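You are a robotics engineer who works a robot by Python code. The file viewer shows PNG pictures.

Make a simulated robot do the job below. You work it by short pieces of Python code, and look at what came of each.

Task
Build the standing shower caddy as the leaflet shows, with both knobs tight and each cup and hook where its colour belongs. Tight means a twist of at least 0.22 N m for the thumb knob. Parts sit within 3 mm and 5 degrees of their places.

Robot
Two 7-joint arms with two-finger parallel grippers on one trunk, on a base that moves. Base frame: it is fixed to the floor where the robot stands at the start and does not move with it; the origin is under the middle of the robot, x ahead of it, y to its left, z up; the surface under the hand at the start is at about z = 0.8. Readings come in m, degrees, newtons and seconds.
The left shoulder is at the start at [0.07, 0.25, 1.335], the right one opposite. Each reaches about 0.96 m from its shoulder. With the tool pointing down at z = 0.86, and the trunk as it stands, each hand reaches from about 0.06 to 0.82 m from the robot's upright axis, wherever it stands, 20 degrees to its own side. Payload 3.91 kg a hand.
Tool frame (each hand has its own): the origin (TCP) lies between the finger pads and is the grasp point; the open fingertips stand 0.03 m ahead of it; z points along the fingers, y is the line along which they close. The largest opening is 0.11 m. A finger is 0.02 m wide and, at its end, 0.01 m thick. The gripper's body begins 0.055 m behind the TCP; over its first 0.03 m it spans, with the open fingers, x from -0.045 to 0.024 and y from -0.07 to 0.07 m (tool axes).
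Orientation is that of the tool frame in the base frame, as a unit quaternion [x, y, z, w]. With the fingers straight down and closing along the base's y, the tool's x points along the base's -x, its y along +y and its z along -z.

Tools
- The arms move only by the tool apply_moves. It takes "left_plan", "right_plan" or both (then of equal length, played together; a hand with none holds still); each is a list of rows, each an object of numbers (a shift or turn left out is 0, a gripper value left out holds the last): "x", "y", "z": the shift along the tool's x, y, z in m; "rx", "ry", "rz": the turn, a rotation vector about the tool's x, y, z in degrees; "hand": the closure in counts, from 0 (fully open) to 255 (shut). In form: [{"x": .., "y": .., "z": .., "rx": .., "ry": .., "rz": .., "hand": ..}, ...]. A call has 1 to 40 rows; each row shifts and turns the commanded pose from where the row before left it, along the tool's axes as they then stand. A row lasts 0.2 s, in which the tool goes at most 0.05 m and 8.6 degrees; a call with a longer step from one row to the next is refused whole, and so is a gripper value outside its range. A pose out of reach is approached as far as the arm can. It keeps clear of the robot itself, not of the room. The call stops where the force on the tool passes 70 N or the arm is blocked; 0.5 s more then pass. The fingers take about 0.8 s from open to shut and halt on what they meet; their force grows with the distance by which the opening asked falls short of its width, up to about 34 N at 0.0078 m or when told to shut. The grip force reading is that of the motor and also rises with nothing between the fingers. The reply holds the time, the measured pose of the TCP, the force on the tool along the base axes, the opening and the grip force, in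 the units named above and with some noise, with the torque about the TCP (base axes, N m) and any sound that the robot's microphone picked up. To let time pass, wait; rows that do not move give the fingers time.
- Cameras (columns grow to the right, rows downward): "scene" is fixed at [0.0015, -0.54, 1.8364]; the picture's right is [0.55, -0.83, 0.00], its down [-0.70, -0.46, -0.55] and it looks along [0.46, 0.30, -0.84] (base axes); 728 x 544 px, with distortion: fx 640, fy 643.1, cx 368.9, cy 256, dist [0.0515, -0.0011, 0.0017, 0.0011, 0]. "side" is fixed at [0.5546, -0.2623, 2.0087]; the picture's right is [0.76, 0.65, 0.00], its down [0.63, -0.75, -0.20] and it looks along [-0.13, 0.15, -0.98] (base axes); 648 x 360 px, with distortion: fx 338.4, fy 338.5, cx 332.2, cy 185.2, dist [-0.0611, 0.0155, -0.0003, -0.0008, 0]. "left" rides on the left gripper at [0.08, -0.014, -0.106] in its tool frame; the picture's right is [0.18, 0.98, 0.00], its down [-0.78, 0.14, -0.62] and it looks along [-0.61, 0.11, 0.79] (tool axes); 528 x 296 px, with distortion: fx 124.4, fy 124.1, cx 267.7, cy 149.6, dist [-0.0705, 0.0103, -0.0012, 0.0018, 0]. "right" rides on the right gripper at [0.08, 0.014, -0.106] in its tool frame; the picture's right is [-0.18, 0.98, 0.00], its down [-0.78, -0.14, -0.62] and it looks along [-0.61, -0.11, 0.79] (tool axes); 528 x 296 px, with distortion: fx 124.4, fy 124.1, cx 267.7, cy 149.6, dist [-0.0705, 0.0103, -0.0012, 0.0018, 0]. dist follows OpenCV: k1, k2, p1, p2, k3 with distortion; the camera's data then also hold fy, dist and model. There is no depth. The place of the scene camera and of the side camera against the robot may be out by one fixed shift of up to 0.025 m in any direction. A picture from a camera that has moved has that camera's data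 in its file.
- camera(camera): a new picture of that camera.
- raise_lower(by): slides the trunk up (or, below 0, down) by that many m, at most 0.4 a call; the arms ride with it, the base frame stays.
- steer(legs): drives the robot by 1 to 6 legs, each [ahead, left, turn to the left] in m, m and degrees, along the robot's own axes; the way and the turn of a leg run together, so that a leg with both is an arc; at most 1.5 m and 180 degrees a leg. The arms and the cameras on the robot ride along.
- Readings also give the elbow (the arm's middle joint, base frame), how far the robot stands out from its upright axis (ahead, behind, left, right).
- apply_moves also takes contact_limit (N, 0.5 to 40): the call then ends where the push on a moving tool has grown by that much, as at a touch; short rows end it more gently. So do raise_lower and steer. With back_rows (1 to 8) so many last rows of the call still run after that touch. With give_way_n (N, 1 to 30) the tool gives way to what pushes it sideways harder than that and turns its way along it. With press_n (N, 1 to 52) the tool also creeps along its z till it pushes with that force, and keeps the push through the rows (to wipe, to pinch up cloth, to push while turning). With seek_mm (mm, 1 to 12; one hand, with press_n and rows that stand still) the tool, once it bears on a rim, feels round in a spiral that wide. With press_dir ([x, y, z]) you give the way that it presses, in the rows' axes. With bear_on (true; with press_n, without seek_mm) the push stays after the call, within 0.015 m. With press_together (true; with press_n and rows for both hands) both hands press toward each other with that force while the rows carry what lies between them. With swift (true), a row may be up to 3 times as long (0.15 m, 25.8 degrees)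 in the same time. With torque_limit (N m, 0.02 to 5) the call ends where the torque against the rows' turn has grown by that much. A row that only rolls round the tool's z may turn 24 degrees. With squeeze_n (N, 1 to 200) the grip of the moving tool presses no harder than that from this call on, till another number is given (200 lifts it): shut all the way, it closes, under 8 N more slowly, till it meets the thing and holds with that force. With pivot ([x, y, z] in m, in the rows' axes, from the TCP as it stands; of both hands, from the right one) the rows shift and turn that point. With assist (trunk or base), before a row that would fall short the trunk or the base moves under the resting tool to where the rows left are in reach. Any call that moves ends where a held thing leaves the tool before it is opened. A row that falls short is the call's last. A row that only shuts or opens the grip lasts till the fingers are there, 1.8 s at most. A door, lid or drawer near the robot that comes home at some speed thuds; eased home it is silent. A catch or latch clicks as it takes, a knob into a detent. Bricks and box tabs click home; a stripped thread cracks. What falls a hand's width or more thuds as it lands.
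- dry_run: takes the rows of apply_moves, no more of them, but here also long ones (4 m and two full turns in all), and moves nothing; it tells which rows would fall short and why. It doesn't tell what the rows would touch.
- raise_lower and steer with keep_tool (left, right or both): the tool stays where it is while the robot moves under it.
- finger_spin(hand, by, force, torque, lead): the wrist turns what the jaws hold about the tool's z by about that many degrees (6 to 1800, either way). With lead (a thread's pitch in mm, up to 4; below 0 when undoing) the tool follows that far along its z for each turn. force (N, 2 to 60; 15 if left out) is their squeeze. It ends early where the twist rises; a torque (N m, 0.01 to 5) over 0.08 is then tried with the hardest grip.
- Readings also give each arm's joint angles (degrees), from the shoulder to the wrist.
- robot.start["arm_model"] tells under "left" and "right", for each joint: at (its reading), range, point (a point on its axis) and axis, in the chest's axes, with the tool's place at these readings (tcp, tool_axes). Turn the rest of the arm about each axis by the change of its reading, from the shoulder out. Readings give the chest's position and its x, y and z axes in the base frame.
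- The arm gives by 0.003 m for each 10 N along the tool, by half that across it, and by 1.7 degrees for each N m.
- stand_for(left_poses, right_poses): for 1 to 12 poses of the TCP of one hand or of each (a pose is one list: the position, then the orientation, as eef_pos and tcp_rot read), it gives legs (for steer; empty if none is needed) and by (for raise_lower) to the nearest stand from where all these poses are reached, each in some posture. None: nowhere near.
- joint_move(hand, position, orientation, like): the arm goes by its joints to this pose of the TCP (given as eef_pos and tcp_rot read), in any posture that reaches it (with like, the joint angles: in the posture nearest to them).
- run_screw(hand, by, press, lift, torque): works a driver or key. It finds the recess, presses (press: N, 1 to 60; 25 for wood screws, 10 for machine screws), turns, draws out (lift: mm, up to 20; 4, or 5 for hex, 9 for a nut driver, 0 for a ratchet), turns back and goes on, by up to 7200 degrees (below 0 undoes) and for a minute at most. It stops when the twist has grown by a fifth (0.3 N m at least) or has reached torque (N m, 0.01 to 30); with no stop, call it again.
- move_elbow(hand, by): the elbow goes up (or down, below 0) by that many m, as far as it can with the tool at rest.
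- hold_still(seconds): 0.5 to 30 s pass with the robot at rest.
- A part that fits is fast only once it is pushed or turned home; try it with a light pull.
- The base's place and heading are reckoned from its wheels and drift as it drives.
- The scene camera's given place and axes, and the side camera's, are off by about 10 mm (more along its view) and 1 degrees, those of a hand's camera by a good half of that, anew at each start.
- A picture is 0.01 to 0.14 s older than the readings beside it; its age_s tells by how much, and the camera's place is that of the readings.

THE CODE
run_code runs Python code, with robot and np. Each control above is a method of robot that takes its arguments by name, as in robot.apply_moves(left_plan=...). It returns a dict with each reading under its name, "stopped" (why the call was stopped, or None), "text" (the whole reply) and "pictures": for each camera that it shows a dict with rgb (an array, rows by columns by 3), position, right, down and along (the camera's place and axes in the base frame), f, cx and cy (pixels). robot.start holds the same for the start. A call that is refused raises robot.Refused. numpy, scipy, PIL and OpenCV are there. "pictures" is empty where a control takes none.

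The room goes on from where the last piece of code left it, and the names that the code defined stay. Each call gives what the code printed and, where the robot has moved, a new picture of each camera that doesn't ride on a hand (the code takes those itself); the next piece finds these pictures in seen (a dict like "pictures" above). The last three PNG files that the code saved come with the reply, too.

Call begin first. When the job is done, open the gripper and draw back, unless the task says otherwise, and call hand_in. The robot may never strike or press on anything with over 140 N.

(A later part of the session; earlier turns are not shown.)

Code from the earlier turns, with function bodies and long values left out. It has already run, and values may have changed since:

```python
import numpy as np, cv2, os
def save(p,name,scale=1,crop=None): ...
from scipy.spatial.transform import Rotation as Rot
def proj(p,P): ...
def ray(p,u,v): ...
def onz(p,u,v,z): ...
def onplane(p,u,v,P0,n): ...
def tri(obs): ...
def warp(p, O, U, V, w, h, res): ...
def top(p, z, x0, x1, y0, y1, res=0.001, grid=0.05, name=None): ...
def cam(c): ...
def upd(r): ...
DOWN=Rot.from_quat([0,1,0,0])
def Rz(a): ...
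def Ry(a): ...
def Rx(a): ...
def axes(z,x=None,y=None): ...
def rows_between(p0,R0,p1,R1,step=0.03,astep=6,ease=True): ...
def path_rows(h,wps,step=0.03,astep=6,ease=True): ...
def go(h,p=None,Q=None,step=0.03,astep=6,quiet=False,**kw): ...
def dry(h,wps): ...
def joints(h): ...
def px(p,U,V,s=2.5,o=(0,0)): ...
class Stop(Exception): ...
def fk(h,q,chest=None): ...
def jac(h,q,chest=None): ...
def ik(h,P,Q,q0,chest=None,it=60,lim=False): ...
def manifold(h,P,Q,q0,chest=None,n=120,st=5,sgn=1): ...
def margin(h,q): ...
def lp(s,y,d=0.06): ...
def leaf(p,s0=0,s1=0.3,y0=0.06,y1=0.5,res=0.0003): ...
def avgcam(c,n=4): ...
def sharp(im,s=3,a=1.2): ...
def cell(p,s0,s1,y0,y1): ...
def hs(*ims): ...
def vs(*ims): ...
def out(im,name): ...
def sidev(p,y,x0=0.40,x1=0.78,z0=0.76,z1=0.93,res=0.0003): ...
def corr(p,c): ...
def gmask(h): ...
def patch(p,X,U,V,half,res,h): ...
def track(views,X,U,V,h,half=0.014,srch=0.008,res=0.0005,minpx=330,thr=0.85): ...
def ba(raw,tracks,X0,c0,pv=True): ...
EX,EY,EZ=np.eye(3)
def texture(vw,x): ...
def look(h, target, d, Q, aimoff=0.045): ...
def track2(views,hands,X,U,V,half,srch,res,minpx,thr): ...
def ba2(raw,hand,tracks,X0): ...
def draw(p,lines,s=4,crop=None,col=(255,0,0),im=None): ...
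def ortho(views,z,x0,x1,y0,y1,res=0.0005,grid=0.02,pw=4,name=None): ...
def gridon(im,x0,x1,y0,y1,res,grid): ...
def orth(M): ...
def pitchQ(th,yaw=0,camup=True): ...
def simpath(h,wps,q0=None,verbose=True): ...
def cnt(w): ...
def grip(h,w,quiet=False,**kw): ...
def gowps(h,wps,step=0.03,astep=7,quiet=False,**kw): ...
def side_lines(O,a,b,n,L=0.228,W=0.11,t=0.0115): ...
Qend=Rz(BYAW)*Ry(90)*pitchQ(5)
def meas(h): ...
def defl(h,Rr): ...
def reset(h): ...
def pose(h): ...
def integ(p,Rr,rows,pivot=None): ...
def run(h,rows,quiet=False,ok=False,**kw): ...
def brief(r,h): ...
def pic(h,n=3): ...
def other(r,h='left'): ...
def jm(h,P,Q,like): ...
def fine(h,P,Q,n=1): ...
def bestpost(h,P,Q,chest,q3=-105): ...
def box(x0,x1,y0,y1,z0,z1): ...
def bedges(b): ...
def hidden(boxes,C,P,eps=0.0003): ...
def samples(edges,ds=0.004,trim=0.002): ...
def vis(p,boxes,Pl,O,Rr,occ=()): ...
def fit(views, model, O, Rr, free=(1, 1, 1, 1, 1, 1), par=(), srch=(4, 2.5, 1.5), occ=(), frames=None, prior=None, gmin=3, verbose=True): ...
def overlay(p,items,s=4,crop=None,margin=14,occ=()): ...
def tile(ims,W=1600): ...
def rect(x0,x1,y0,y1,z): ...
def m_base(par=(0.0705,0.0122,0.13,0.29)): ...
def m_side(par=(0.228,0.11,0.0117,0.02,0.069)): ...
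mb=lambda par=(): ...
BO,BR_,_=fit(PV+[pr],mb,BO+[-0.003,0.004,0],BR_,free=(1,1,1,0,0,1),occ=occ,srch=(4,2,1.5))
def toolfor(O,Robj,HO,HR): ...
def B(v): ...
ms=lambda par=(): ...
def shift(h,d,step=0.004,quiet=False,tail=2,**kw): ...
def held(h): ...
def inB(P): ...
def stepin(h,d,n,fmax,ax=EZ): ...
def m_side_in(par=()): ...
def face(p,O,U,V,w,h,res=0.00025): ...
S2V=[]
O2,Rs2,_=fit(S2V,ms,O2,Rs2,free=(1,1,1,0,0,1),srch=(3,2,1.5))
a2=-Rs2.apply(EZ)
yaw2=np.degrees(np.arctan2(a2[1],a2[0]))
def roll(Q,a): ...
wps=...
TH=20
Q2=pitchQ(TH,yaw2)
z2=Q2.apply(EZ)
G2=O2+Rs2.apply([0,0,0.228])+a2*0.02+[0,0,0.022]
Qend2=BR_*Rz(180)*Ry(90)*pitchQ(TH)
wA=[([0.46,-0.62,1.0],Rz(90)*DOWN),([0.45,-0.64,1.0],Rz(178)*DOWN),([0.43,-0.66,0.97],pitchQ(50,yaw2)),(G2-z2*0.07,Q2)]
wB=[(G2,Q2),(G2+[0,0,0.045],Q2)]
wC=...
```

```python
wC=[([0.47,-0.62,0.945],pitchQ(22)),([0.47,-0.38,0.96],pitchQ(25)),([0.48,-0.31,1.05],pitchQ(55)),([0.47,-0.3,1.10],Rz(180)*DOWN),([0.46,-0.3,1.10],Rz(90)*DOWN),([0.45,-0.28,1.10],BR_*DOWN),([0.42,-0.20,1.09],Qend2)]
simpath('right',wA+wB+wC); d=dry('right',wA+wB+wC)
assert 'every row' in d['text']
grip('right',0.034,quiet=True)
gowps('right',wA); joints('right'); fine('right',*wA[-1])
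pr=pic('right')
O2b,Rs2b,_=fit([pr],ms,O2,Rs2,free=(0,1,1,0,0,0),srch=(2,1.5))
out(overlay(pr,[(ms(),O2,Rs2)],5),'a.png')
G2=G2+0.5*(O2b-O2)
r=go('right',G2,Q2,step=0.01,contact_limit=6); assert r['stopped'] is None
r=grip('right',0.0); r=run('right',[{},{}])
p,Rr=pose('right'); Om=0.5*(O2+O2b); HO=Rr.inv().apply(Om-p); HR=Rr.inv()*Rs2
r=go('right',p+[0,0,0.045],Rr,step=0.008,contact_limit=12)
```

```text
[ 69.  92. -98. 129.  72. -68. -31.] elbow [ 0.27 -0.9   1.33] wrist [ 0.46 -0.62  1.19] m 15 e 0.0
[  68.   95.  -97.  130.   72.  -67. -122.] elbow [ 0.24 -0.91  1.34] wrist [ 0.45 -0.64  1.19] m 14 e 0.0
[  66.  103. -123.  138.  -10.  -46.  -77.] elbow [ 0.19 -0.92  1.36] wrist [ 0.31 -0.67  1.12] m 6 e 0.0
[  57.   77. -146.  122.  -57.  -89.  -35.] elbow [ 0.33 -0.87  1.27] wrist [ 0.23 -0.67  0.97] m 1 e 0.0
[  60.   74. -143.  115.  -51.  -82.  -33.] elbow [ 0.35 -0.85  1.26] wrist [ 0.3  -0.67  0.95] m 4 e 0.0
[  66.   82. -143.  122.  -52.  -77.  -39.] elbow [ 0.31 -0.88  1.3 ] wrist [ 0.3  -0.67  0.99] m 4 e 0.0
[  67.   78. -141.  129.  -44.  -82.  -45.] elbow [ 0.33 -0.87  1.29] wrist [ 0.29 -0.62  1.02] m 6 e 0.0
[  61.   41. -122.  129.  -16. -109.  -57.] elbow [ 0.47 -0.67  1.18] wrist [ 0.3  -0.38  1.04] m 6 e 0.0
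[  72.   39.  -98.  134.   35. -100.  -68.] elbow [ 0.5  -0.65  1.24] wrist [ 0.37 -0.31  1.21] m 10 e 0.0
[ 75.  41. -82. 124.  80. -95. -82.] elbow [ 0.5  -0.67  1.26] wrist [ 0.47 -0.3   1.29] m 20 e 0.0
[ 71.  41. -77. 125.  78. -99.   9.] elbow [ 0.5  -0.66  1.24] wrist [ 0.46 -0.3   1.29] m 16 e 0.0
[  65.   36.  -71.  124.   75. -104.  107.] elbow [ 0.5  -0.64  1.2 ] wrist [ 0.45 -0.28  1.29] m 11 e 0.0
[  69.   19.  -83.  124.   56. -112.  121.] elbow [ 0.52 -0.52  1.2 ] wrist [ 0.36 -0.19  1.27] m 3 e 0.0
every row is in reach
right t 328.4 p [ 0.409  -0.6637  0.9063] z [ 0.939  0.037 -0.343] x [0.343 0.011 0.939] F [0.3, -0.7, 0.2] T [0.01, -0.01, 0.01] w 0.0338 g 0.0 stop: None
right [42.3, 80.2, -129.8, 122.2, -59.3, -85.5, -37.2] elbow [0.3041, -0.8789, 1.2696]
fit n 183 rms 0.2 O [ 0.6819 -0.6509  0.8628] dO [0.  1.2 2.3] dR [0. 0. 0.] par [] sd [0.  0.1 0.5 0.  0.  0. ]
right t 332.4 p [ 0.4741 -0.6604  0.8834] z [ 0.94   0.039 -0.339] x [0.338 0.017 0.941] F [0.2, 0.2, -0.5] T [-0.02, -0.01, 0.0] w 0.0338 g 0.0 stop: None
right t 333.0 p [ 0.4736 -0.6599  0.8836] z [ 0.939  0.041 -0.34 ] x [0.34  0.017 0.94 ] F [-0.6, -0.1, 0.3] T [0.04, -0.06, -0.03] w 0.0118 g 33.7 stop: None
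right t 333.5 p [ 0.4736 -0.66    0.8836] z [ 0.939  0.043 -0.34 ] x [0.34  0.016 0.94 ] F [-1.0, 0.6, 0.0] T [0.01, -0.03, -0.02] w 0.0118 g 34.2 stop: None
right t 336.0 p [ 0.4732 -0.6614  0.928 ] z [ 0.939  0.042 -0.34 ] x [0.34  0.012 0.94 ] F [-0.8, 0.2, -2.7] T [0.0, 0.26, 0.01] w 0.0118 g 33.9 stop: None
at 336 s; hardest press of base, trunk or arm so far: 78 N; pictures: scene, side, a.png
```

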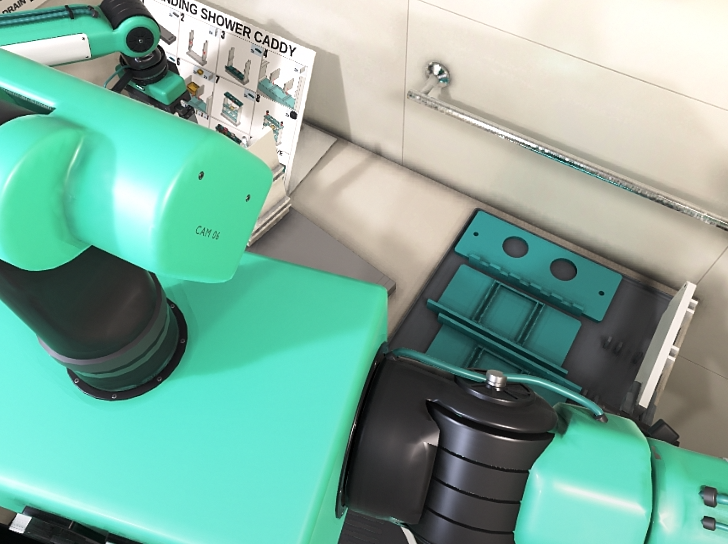

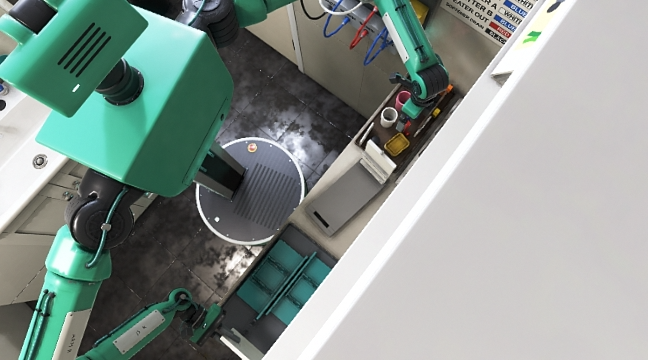

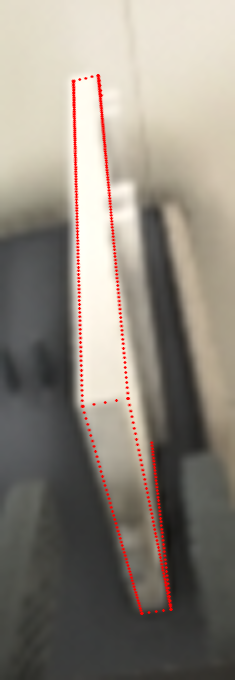

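```python
gowps('right',wC[:-1],step=0.025,astep=6); joints('right')
other(robot.move_elbow(hand='right',by=0.1),'right')
RT=BR_*Rz(180)
P,Q=toolfor(B([0,-0.17,0.06]),RT,HO,HR); print(P)
go('right',P,Q,step=0.02,astep=5); joints('right')
wl=[([0.44,0.18,1.13],DOWN),([0.33,0.05,1.13],BR_*DOWN),([0.35,-0.03,1.05],BR_*DOWN),([0.37,-0.05,0.93],BR_*DOWN)]
simpath('left',wl); dry('left',wl)
```

```text
right t 350.3 p [ 0.4474 -0.2774  1.0991] z [-0.    -0.006 -1.   ] x [-0.994  0.112 -0.   ] F [0.3, -0.2, -3.0] T [0.0, -0.04, 0.0] w 0.0118 g 33.6 stop: None
right [68.0, 36.4, -74.1, 125.4, 76.8, -102.1, 109.2] elbow [0.5057, -0.6355, 1.2217]
right t 351.5 p [ 0.4477 -0.2773  1.0994] z [-0.002 -0.006 -1.   ] x [-0.994  0.112  0.002] F [0.3, 0.5, -3.6] T [-0.02, -0.03, 0.04] w 0.0118 g 34.3 stop: None
[-0.0002, -0.2988, 17.8] [0.0034, -0.298, 1.3384] [0.644, 0.29, 0.656, 0.549]
left [82.6, 58.2, -97.2, 97.3, 84.4, -77.0, 22.3] elbow [0.1037, 0.3403, 1.3053]
right [85.8, 38.0, -93.5, 125.4, 83.7, -87.2, 111.7] elbow [0.5205, -0.6417, 1.3152]
[ 0.4078 -0.2427  1.0928]
right t 354.0 p [ 0.4085 -0.2446  1.0924] z [ 0.336 -0.035 -0.941] x [-0.935  0.109 -0.337] F [-0.7, -0.5, -1.6] T [-0.02, 0.02, -0.02] w 0.0118 g 33.6 stop: None
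right [88.0, 24.6, -100.1, 132.3, 66.5, -96.5, 132.7] elbow [0.541, -0.5491, 1.3225]
[ 91.  58. -94. 105.  90. -87.  29.] elbow [0.11 0.34 1.34] wrist [0.44 0.18 1.32] m 28 e 0.0
[ 91.  59. -94. 132.  88. -87.  49.] elbow [0.1  0.34 1.34] wrist [0.33 0.05 1.32] m 12 e 0.0
[ 82.  44. -99. 128.  77. -82.  61.] elbow [0.19 0.3  1.29] wrist [ 0.35 -0.03  1.24] m 16 e 0.0
[  72.   37. -105.  117.   64.  -74.   61.] elbow [0.22 0.27 1.23] wrist [ 0.37 -0.05  1.12] m 27 e 0.0
every row is in reach
at 354 s; hardest press of base, trunk or arm so far: 78 N; pictures: scene, side
```

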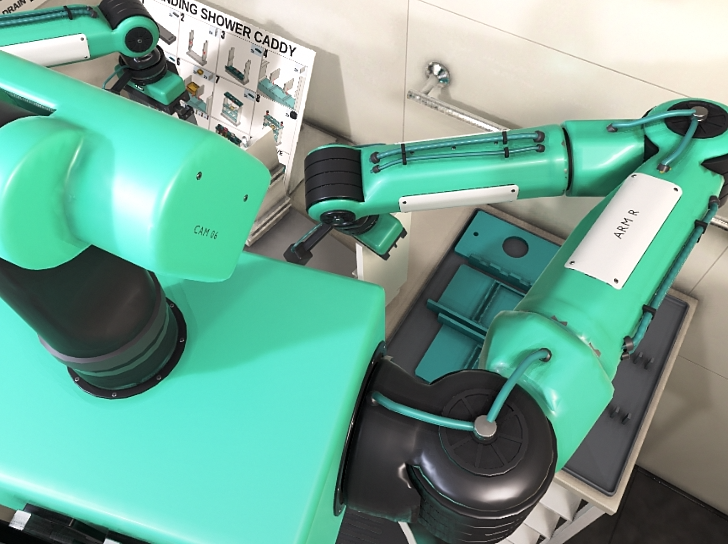

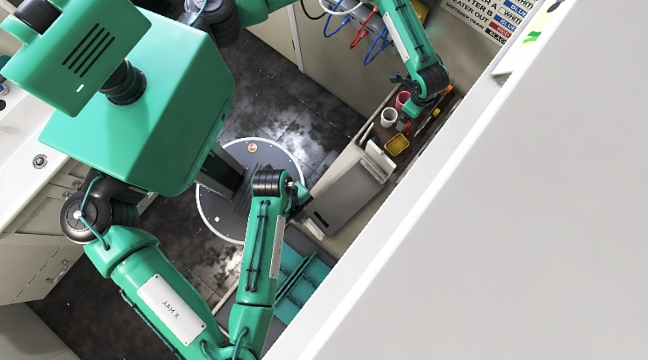

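```python
wl=[([0.44,0.18,1.13],DOWN),([0.33,0.05,1.13],BR_*DOWN),([0.34,-0.05,1.06],BR_*DOWN),([0.37,-0.06,0.93],BR_*DOWN)]
gowps('left',wl); PV=[pic('left')]
for P in ([0.41,-0.085,0.89],[0.46,-0.09,0.89]):
    go('left',P,BR_*DOWN,step=0.015,quiet=True); PV.append(pic('left'))
joints('left')
pr=pic('right'); p,Rr=pr['tp'],pr['tR']
occ=[(ms()[0],p+Rr.apply(HO),Rr*HR),(ms()[0],B([0,.125,0]),BR_)]
b1,r1,_=fit(PV,mb,BO,BR_,free=(1,1,1,0,0,1),occ=occ,srch=(2,1.5))
b2,r2,_=fit([pr],mb,BO,BR_,free=(1,1,0,0,0,1),occ=occ,srch=(2,1.5))
SO,SR,_=fit(PV+[pr],ms,p+Rr.apply(HO),Rr*HR,prior=[.005]*3+[.03]*3,gmin=2,srch=(3,2,1.5))
out(tile([overlay(v,[(mb(),BO,BR_),(ms(),SO,SR)],4,crop=c) for v,c in [(PV[0],(40,10,230,170)),(PV[1],(40,10,230,170)),(PV[2],(20,10,230,170)),(pr,(200,20,360,170))]]),'a.png')
```

```text
left t 360.1 p [ 0.3712 -0.0616  0.9318] z [ 0.004  0.008 -1.   ] x [-0.994  0.112 -0.004] F [0.3, 0.3, -0.5] T [-0.04, 0.01, 0.03] w 0.1101 g 0.0 stop: None
left [69.8, 25.0, -103.6, 98.3, 67.3, -72.0, 55.1] elbow [0.2735, 0.207, 1.2048]
fit n 412 rms 0.27 O [ 0.4488 -0.0759  0.8255] dO [-0.2  0.8  1.1] dR [0.   0.   0.44] par [] sd [0.1 0.1 0.1 0.  0.  0.6]
fit n 157 rms 0.27 O [ 0.4482 -0.0768  0.8244] dO [-0.8 -0.1  0. ] dR [0.   0.   0.51] par [] sd [0.1 0.1 0.  0.  0.  1.4]
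fit n 448 rms 0.26 O [ 0.431  -0.2465  0.8808] dO [ 2.  -0.2 -3.1] dR [0.2  0.22 0.04] par [] sd [0.1 0.1 0.1 0.6 0.8 0.9]
at 364 s; hardest press of base, trunk or arm so far: 78 N; pictures: scene, side, a.png
```

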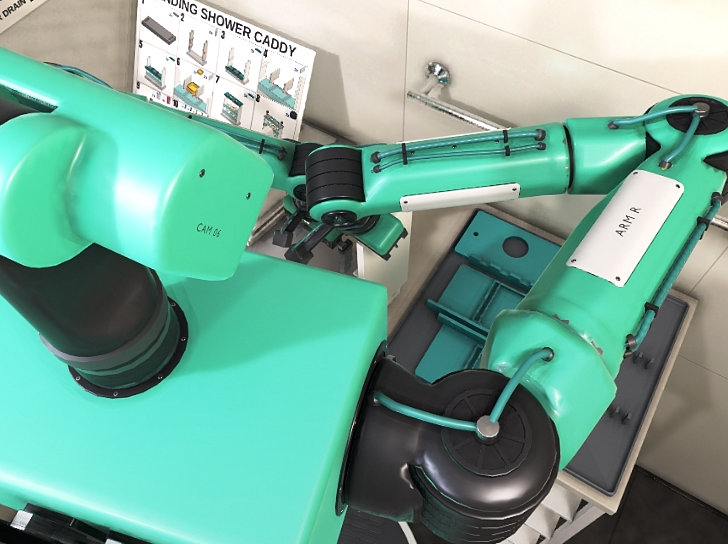

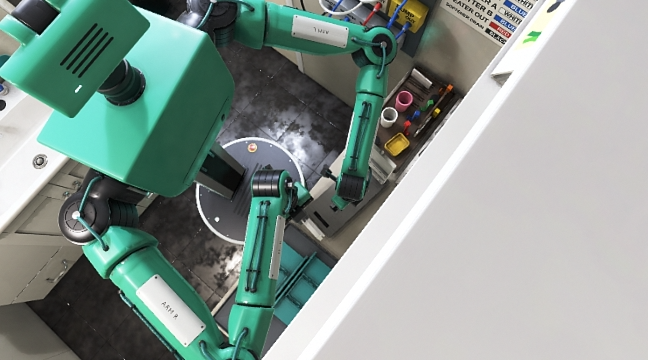

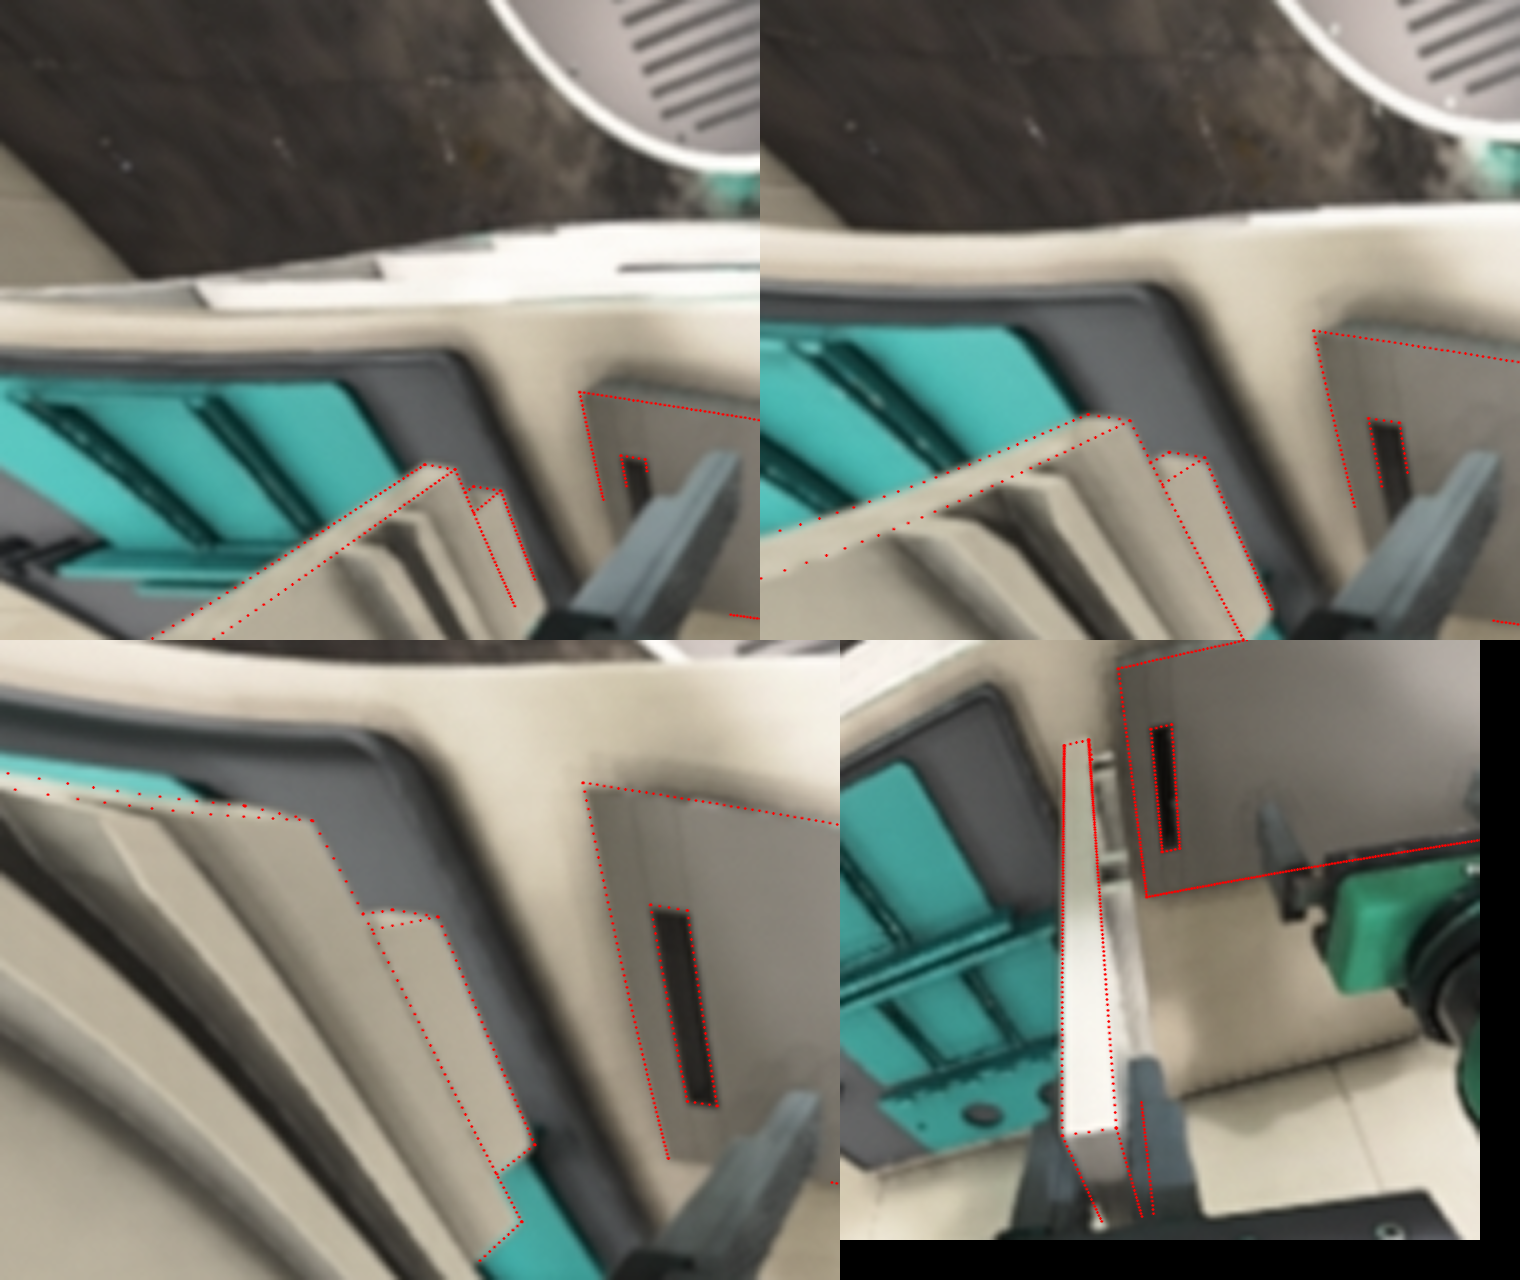

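```python
HO=Rr.inv().apply(SO-p); HR=Rr.inv()*SR
BO=np.array([0.4486,-0.0762,0.8250]); BR_=Rz(-6.27); RT=BR_*Rz(180)
go('left',[0.44,-0.055,0.895],BR_*DOWN,step=0.015,quiet=True)
P,Q=toolfor(B([0,-0.125,0.05]),RT,HO,HR); go('right',P,Q,step=0.012,quiet=True)
P,Q=toolfor(B([0,-0.125,0.025]),RT,HO,HR); go('right',P,Q,step=0.01); print(fine('right',P,Q)); joints('right')
pl=pic('left'); pr=pic('right'); p,Rr=pr['tp'],pr['tR']
occ=[(ms()[0],p+Rr.apply(HO),Rr*HR),(ms()[0],B([0,.125,0]),BR_)]
for v in (pl,pr):
    b1,r1,_=fit([v],mb,BO,BR_,free=(1,1,0,0,0,0),occ=occ,srch=(2,1.5))
    s1,r2,_=fit([v],ms,p+Rr.apply(HO),Rr*HR,free=(1,1,0,0,0,0),srch=(2,1.5),prior=[.002]*3+[.01]*3)
    print(' rel',BR_.inv().apply(s1-b1))
out(tile([overlay(v,[(mb(),BO,BR_),(ms(),p+Rr.apply(HO),Rr*HR)],6,crop=c) for v,c in [(pl,(100,10,240,130)),(pr,(220,30,340,150))]]),'a.png')
```

```text
right t 368.6 p [ 0.4112 -0.1969  1.0612] z [ 0.346 -0.046 -0.937] x [-0.932  0.099 -0.349] F [-0.5, 0.6, -1.8] T [-0.02, 0.05, -0.01] w 0.0118 g 34.0 stop: None
(array([-0.2,  0. ,  0.3]), array([ 0.41, -0.17,  0.1 ]))
right [85.3, 17.4, -102.0, 124.7, 63.2, -95.3, 132.8] elbow [0.5402, -0.5026, 1.3001]
fit n 111 rms 0.26 O [ 0.4495 -0.0771  0.825 ] dO [ 0.9 -0.9  0. ] dR [0. 0. 0.] par [] sd [0.1 0.1 0.  0.  0.  0. ]
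fit n 114 rms 0.27 O [ 0.4348 -0.1997  0.8504] dO [-0.6 -0.8  0. ] dR [0. 0. 0.] par [] sd [0.  0.1 0.  0.  0.  0. ]
 rel [-0.0012 -0.1235  0.0254]
fit n 115 rms 0.26 O [ 0.4492 -0.0779  0.825 ] dO [ 0.6 -1.7  0. ] dR [0. 0. 0.] par [] sd [0.1 0.2 0.  0.  0.  0. ]
fit n 145 rms 0.22 O [ 0.4335 -0.1983  0.8504] dO [-1.9  0.6  0. ] dR [0. 0. 0.] par [] sd [0.3 0.1 0.  0.  0.  0. ]
 rel [-0.0024 -0.1214  0.0254]
at 369 s; hardest press of base, trunk or arm so far: 78 N; pictures: scene, side, a.png
```

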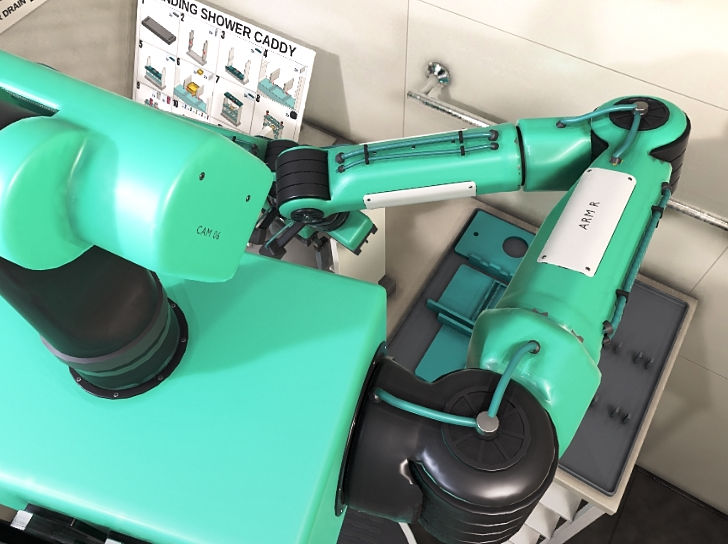

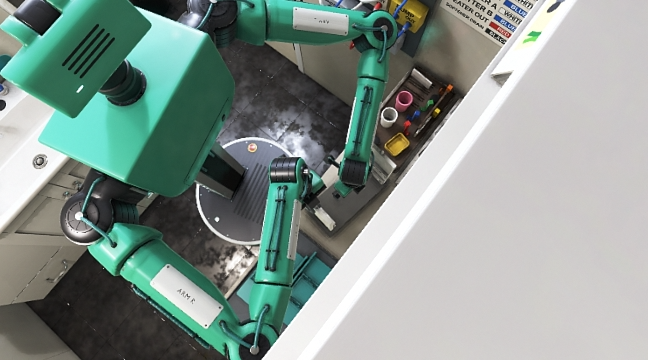

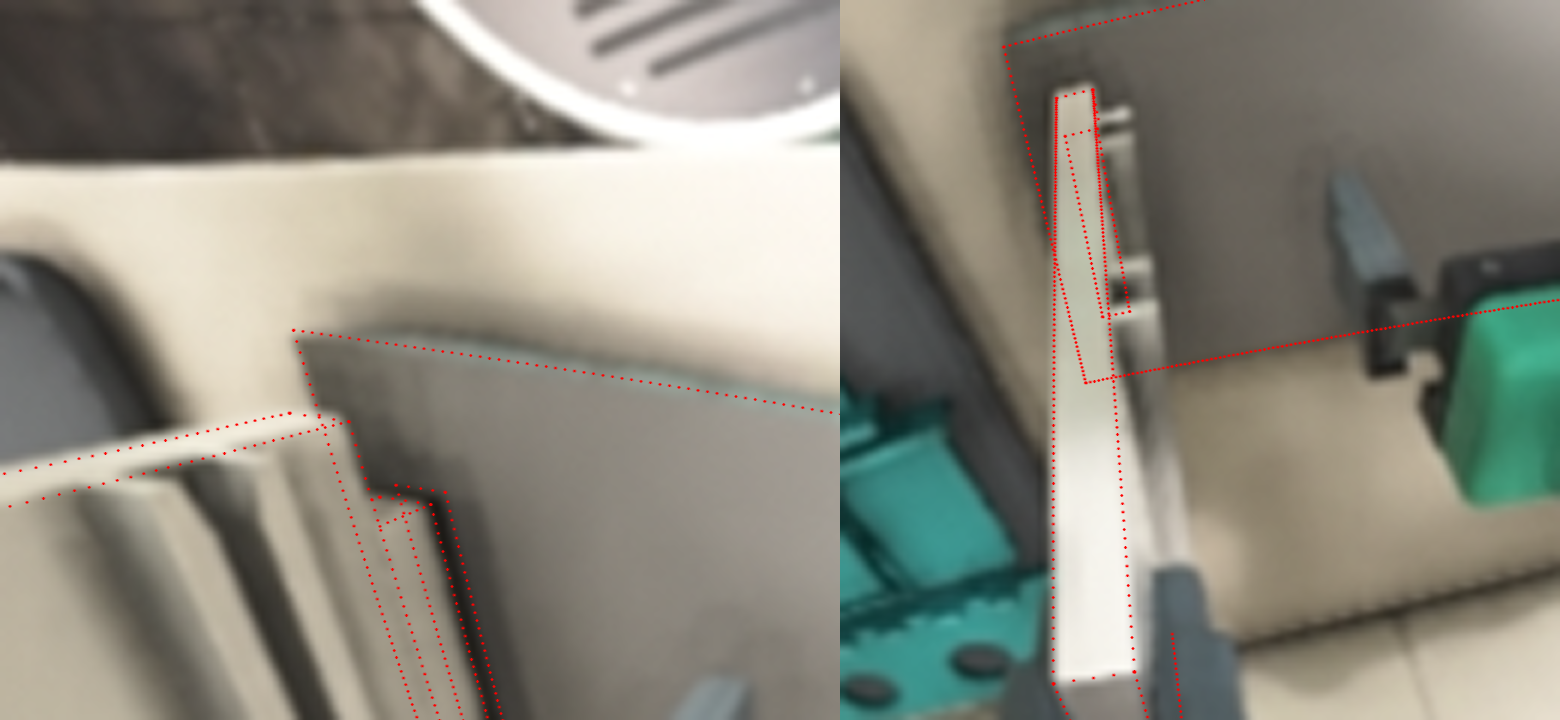

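```python
def objmove(h,d,Rt=None,quiet=True,**kw):
    O,Ro=held(h); P,Q=toolfor(O+np.array(d),Ro if Rt is None else Rt,HO,HR); p,Rr=pose(h)
    return run(h,rows_between(p,Rr,P,Q,0.004,1,ease=False)+[{},{}],quiet,**kw)
objmove('right',BR_.apply([0.0013,-0.0019,0]),RT)
def relmeas(y0):
    res=[]; pr=pic('right'); p,Rr=pr['tp'],pr['tR']; occ=[(ms()[0],p+Rr.apply(HO),Rr*HR),(ms()[0],B([0,.125,0]),BR_)]
    for v in (pic('left'),pr):
        b1,r1,_=fit([v],mb,BO,BR_,free=(1,1,0,0,0,0),occ=occ,srch=(2,1.5),verbose=False)
        s1,r2,_=fit([v],ms,p+Rr.apply(HO),Rr*HR,free=(1,1,0,0,0,0),srch=(2,1.5),prior=[.002]*3+[.01]*3,verbose=False)
        res.append(BR_.inv().apply(s1-b1)-[0,y0,0]); print(' rel',res[-1])
    return res
e=relmeas(-0.125)
shift('right',BR_.apply([-e[0][0],-(0.6*e[0][1]+0.4*e[1][1]),0]),quiet=True)
e=relmeas(-0.125)
r=shift('right',[0,0,-0.028],step=0.002,contact_limit=6)
print(inB(held('right')[0]))
```

```text
rel [-0.0003 -0.0015  0.0255]
 rel [-0.0013  0.0008  0.0255]
 rel [-0.0001 -0.0015  0.0256]
 rel [-0.0012  0.0006  0.0256]
right t 373.8 p [ 0.4131 -0.1986  1.0364] z [ 0.341 -0.044 -0.939] x [-0.934  0.098 -0.344] F [2.3, 0.7, 3.0] T [0.03, 0.0, -0.01] w 0.0118 g 33.8 stop: None
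[ 0.0019 -0.1259 -0.0015]
at 374 s; hardest press of base, trunk or arm so far: 78 N; pictures: scene, side
```

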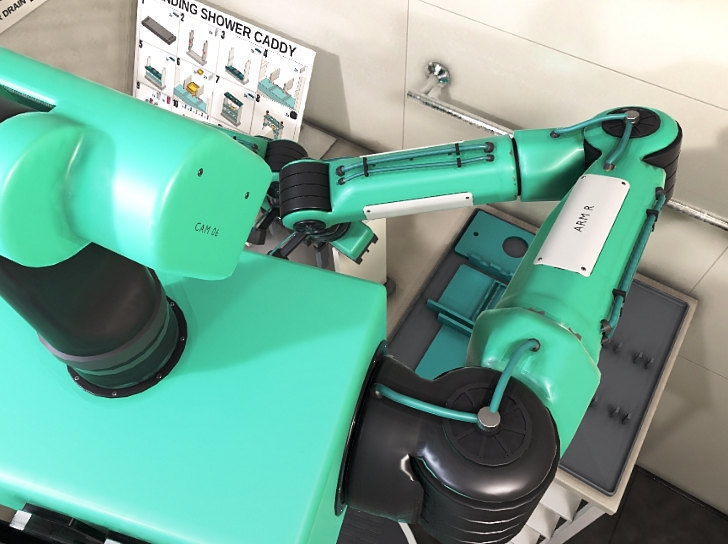

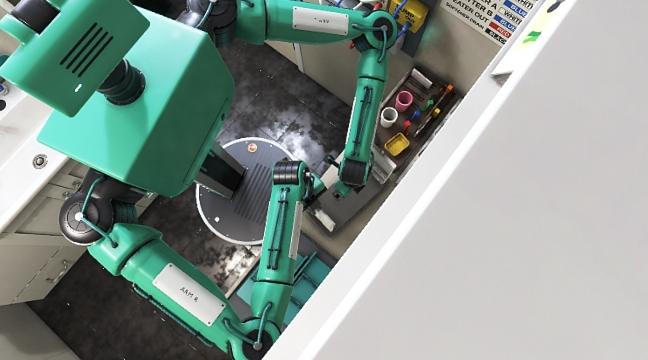

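```python
r=stepin('right',[0,0,-0.0015],4,12)
n=max(0,r['right_wrist_force'][2]-1)/2300; shift('right',[0,0,n],quiet=True)
grip('right',0.04)
p,Rr=pose('right'); go('right',p+[-0.01,0,0.09],Rr,step=0.015,quiet=True)
go('right',[0.46,-0.42,1.12],DOWN,quiet=True); joints('right')
TV=[]
for v,yaw in [([-0.01,0,0.075],0),([-0.06,0,0.075],0),([-0.01,0,0.16],0),([-0.06,0,0.18],0),([-0.01,0,0.27],0),([0.03,0.0,0.30],0)]:
    go('left',B(v),BR_*Rz(yaw)*DOWN,step=0.02,quiet=True); TV.append(pic('left'))
joints('left')
def m_side2(par=(0.228,0.038,0.128,0.0045,0.011,0.01)):
    L,z1,z2,g,o,pr_=par; W=0.11;t=0.012
    bx=[box(-W/2,W/2,-t/2,t/2,0,L)]; E=bedges(bx[0])
    for zc in(z1,z2):
        for s in(1,-1):
            bx.append(box(-W/2,W/2,-t/2-pr_,-t/2,zc+s*g,zc+s*o))
            for zz in(zc+s*g,zc+s*o): E.append((np.array([-0.04,-t/2-pr_,zz]),np.array([0.04,-t/2-pr_,zz])))
    return bx,E
SL=(B([0,.125,0]),BR_); SR_=(B([0,-.125,0]),RT)
occ=[(ms()[0],*SL),(ms()[0],*SR_)]
b1,r1,_=fit(TV,mb,BO,BR_,free=(1,1,1,0,0,1),occ=occ,srch=(2,1.5))
res=[]
for O_,R_ in(SL,SR_):
    s1,r2,pp=fit(TV,m_side2,O_,R_,par=(0.228,0.038,0.128,0.0045,0.011,0.01),free=(1,1,0,1,1,1),srch=(3,2,1.5)); res.append((m_side2(pp),s1,r2))
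    print('   rel',r1.inv().apply(s1-b1),np.degrees((r1.inv()*r2).as_euler('xyz')),'top',r1.inv().apply(s1+r2.apply([0,0,pp[0]])-b1))
out(tile([overlay(v,res,3,crop=(0,0,528,220)) for v in (TV[1],TV[3])]),'a.png'); out(tile([overlay(v,res,3,crop=(0,0,528,220)) for v in (TV[4],TV[5])]),'b.png')
```

```text
[   2.3 -126.4   -0. ] F [ 1.5 -0.1  8.7] T [0.0, 0.01, 0.02] []
[   1.8 -125.4   -0.3] F [ 0.9 -0.4 10.4] T [-0.08, 0.16, 0.04] []
[   1.6 -125.5   -0.9] F [ 1.3 -0.5 15.2] T [-0.11, 0.2, 0.01] []
right t 378.3 p [ 0.4123 -0.1976  1.0344] z [ 0.339 -0.044 -0.94 ] x [-0.935  0.098 -0.341] F [0.5, -0.2, 0.3] T [-0.01, -0.02, 0.0] w 0.04 g 0.0 stop: None
right [85.3, 63.0, -90.6, 135.6, 84.5, -88.2, 90.2] elbow [0.4357, -0.7903, 1.3263]
left [86.1, 29.2, -88.9, 107.8, 86.4, -90.4, 55.0] elbow [0.2777, 0.2334, 1.3166]
fit n 624 rms 0.32 O [ 0.4491 -0.0769  0.8242] dO [ 0.5 -0.7 -0.8] dR [0.   0.   0.05] par [] sd [0.1 0.1 0.2 0.  0.  0.6]
fit n 1290 rms 0.32 O [0.4628 0.046  0.825 ] dO [ 0.6 -2.   0. ] dR [-0.09  0.01  0.27] par [0.2294 0.039  0.1293 0.0043 0.012  0.0094] sd [0.1 0.1 0.  0.7 0.6 1.5 0.1 0.2 0.1 0.1 0.1 0.1]
   rel [0.0003 0.1237 0.0008] [-0.0913  0.0045  0.219 ] top [0.0003 0.1241 0.2301]
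fit n 1484 rms 0.34 O [ 0.4356 -0.2009  0.825 ] dO [ 0.6 -0.4  0. ] dR [ 0.05 -0.05 -0.24] par [0.2294 0.0387 0.1287 0.0043 0.0117 0.0095] sd [0.1 0.1 0.  0.5 0.4 0.9 0.  0.2 0.1 0.  0.  0.1]
   rel [-0.0001 -0.1247  0.0008] [ -0.0551   0.0402 179.7092] top [-0.0002 -0.1249  0.2301]
at 394 s; hardest press of base, trunk or arm so far: 78 N; pictures: scene, side, a.png, b.png
```

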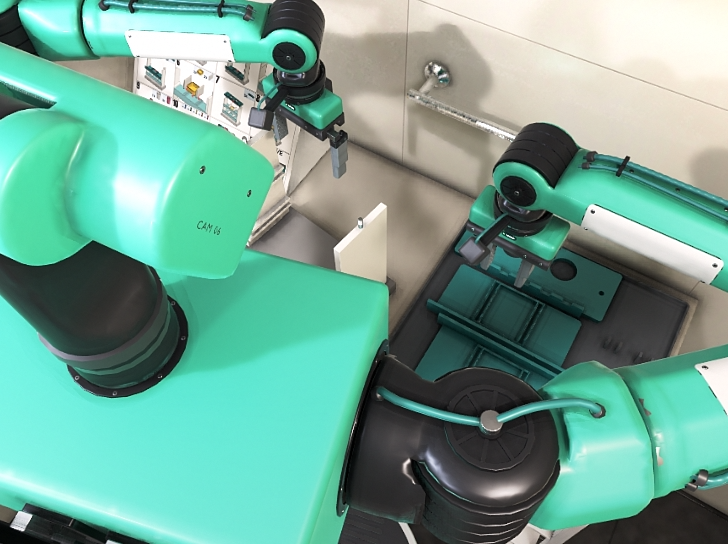

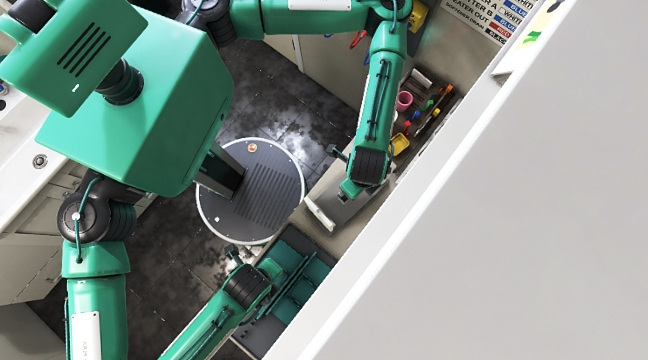

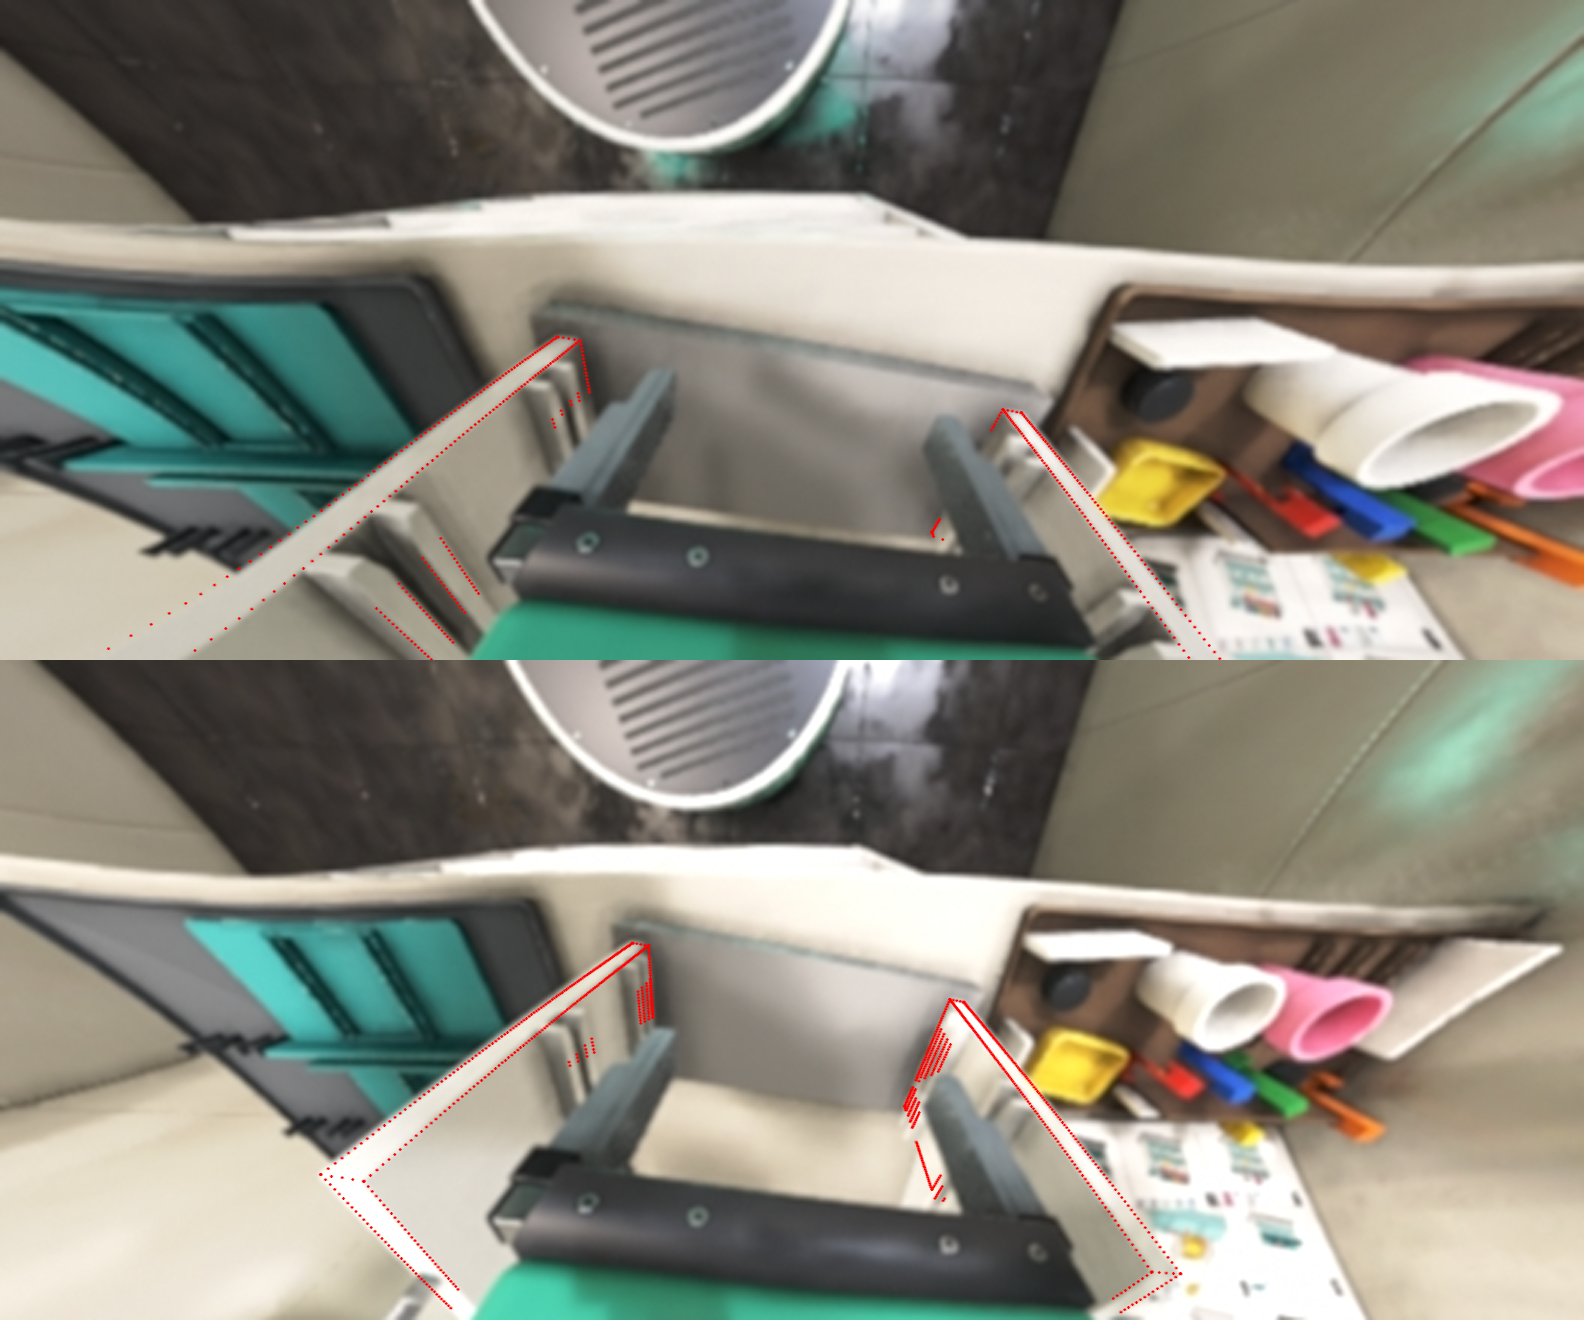

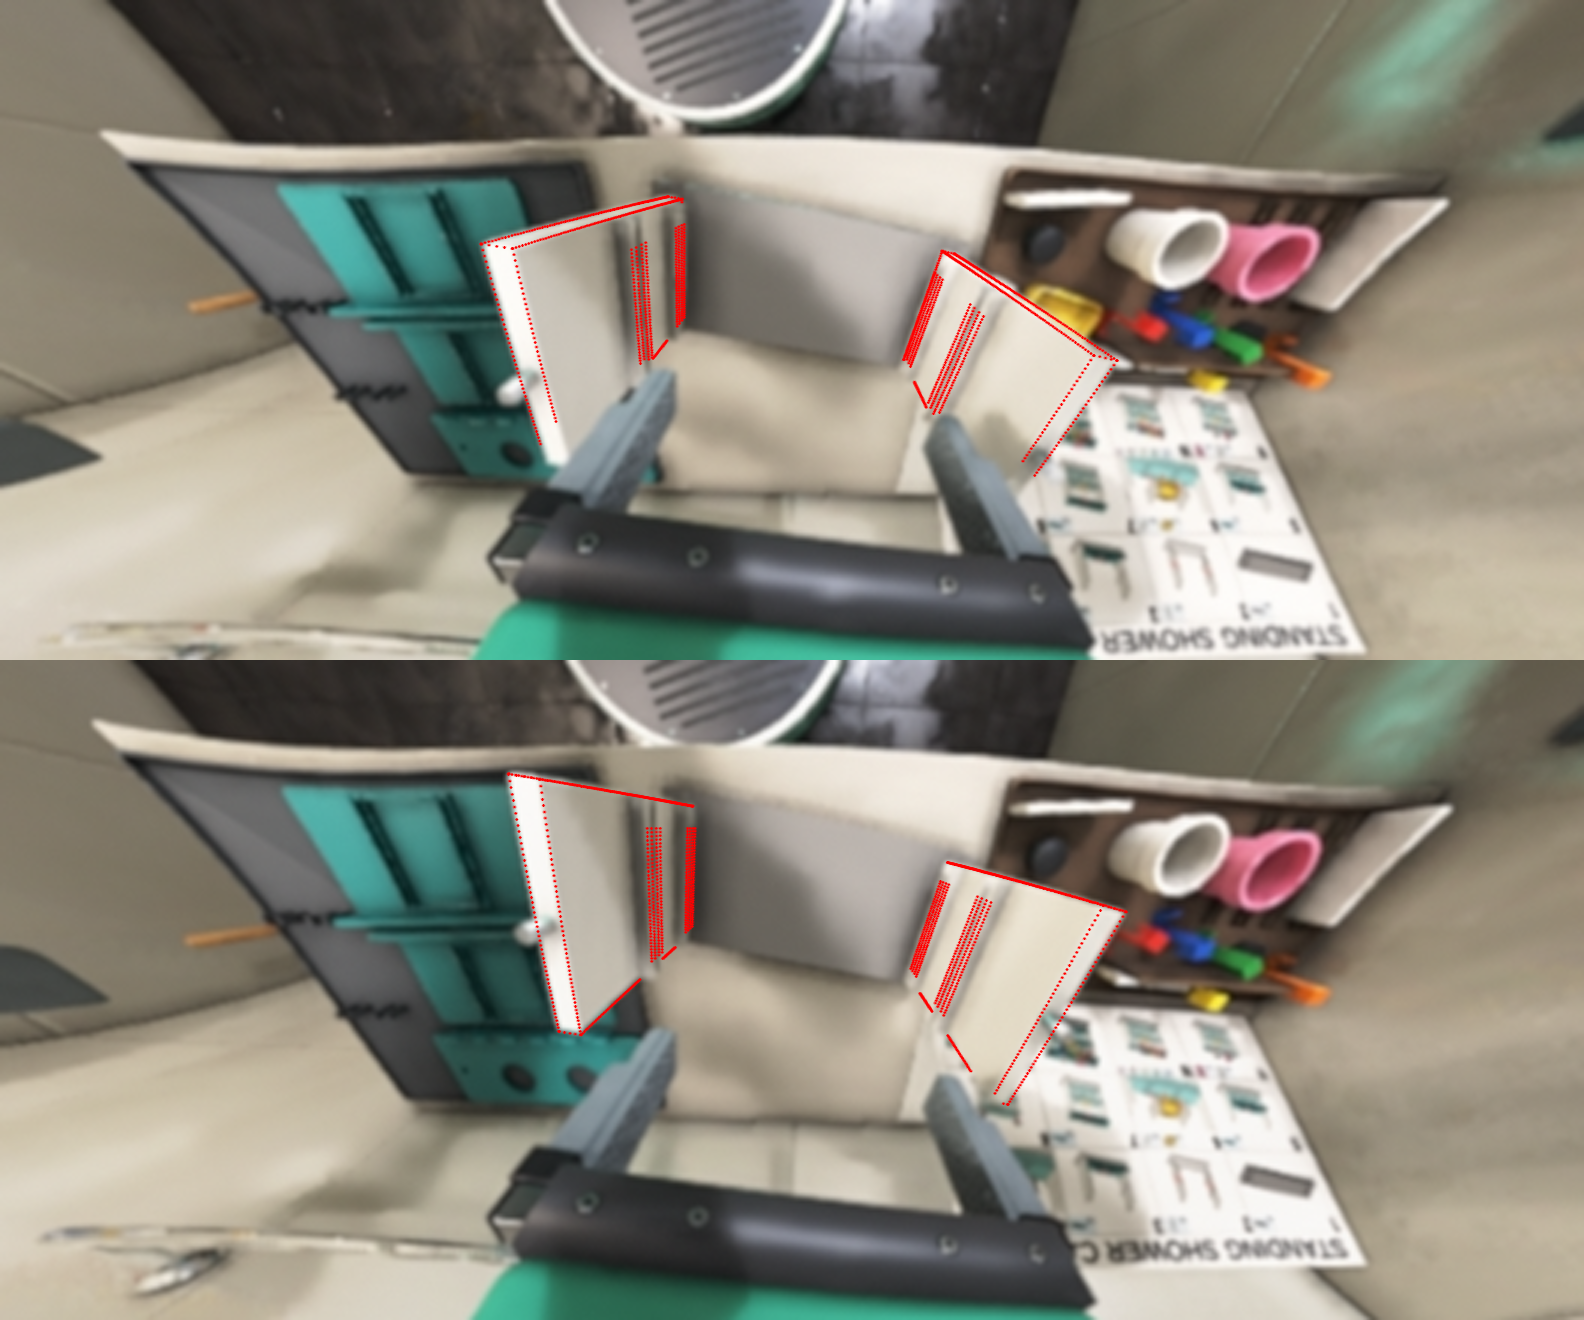

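```python
BO=np.array([0.4492,-0.0774,0.8244]); BR_=Rz(-6.25); RT=BR_*Rz(180)
spar=np.array([0.230,0.11,0.012,0.017,0.069])
gowps('left',[([0.45,0.05,1.15],DOWN),([0.47,0.20,1.12],DOWN)],quiet=True); joints('left')
grip('right',0.11,quiet=True)
HV=[]
for P,Q in [([0.46,-0.44,0.92],DOWN),([0.52,-0.44,0.89],DOWN),([0.60,-0.44,0.89],DOWN),([0.55,-0.38,0.88],DOWN),([0.50,-0.36,0.88],Rz(-60)*DOWN),([0.50,-0.50,0.88],Rz(70)*DOWN),([0.52,-0.44,0.90],Rz(90)*DOWN)]:
    go('right',P,Q,quiet=True); HV.append(pic('right'))
joints('right')
def gam(im,g=0.7): return (255*(im/255.)**g).astype(np.uint8)
out(gam(hs(top(HV[0],0.82,0.35,0.63,-0.52,-0.34,0.00025,0.02),top(HV[2],0.82,0.47,0.75,-0.52,-0.34,0.00025,0.02))),'a.png')
out(gam(tile([draw(HV[4],[],4,(80,0,480,190)),draw(HV[5],[],4,(80,0,480,190))])),'b.png')
```

```text
left [85.0, 56.1, -86.7, 98.3, 87.1, -89.4, 24.2] elbow [0.1224, 0.3324, 1.3229]
right [74.7, 56.7, -112.2, 113.6, 65.5, -62.3, -7.7] elbow [0.4547, -0.7581, 1.2716]
at 415 s; hardest press of base, trunk or arm so far: 78 N; pictures: scene, side, a.png, b.png
```

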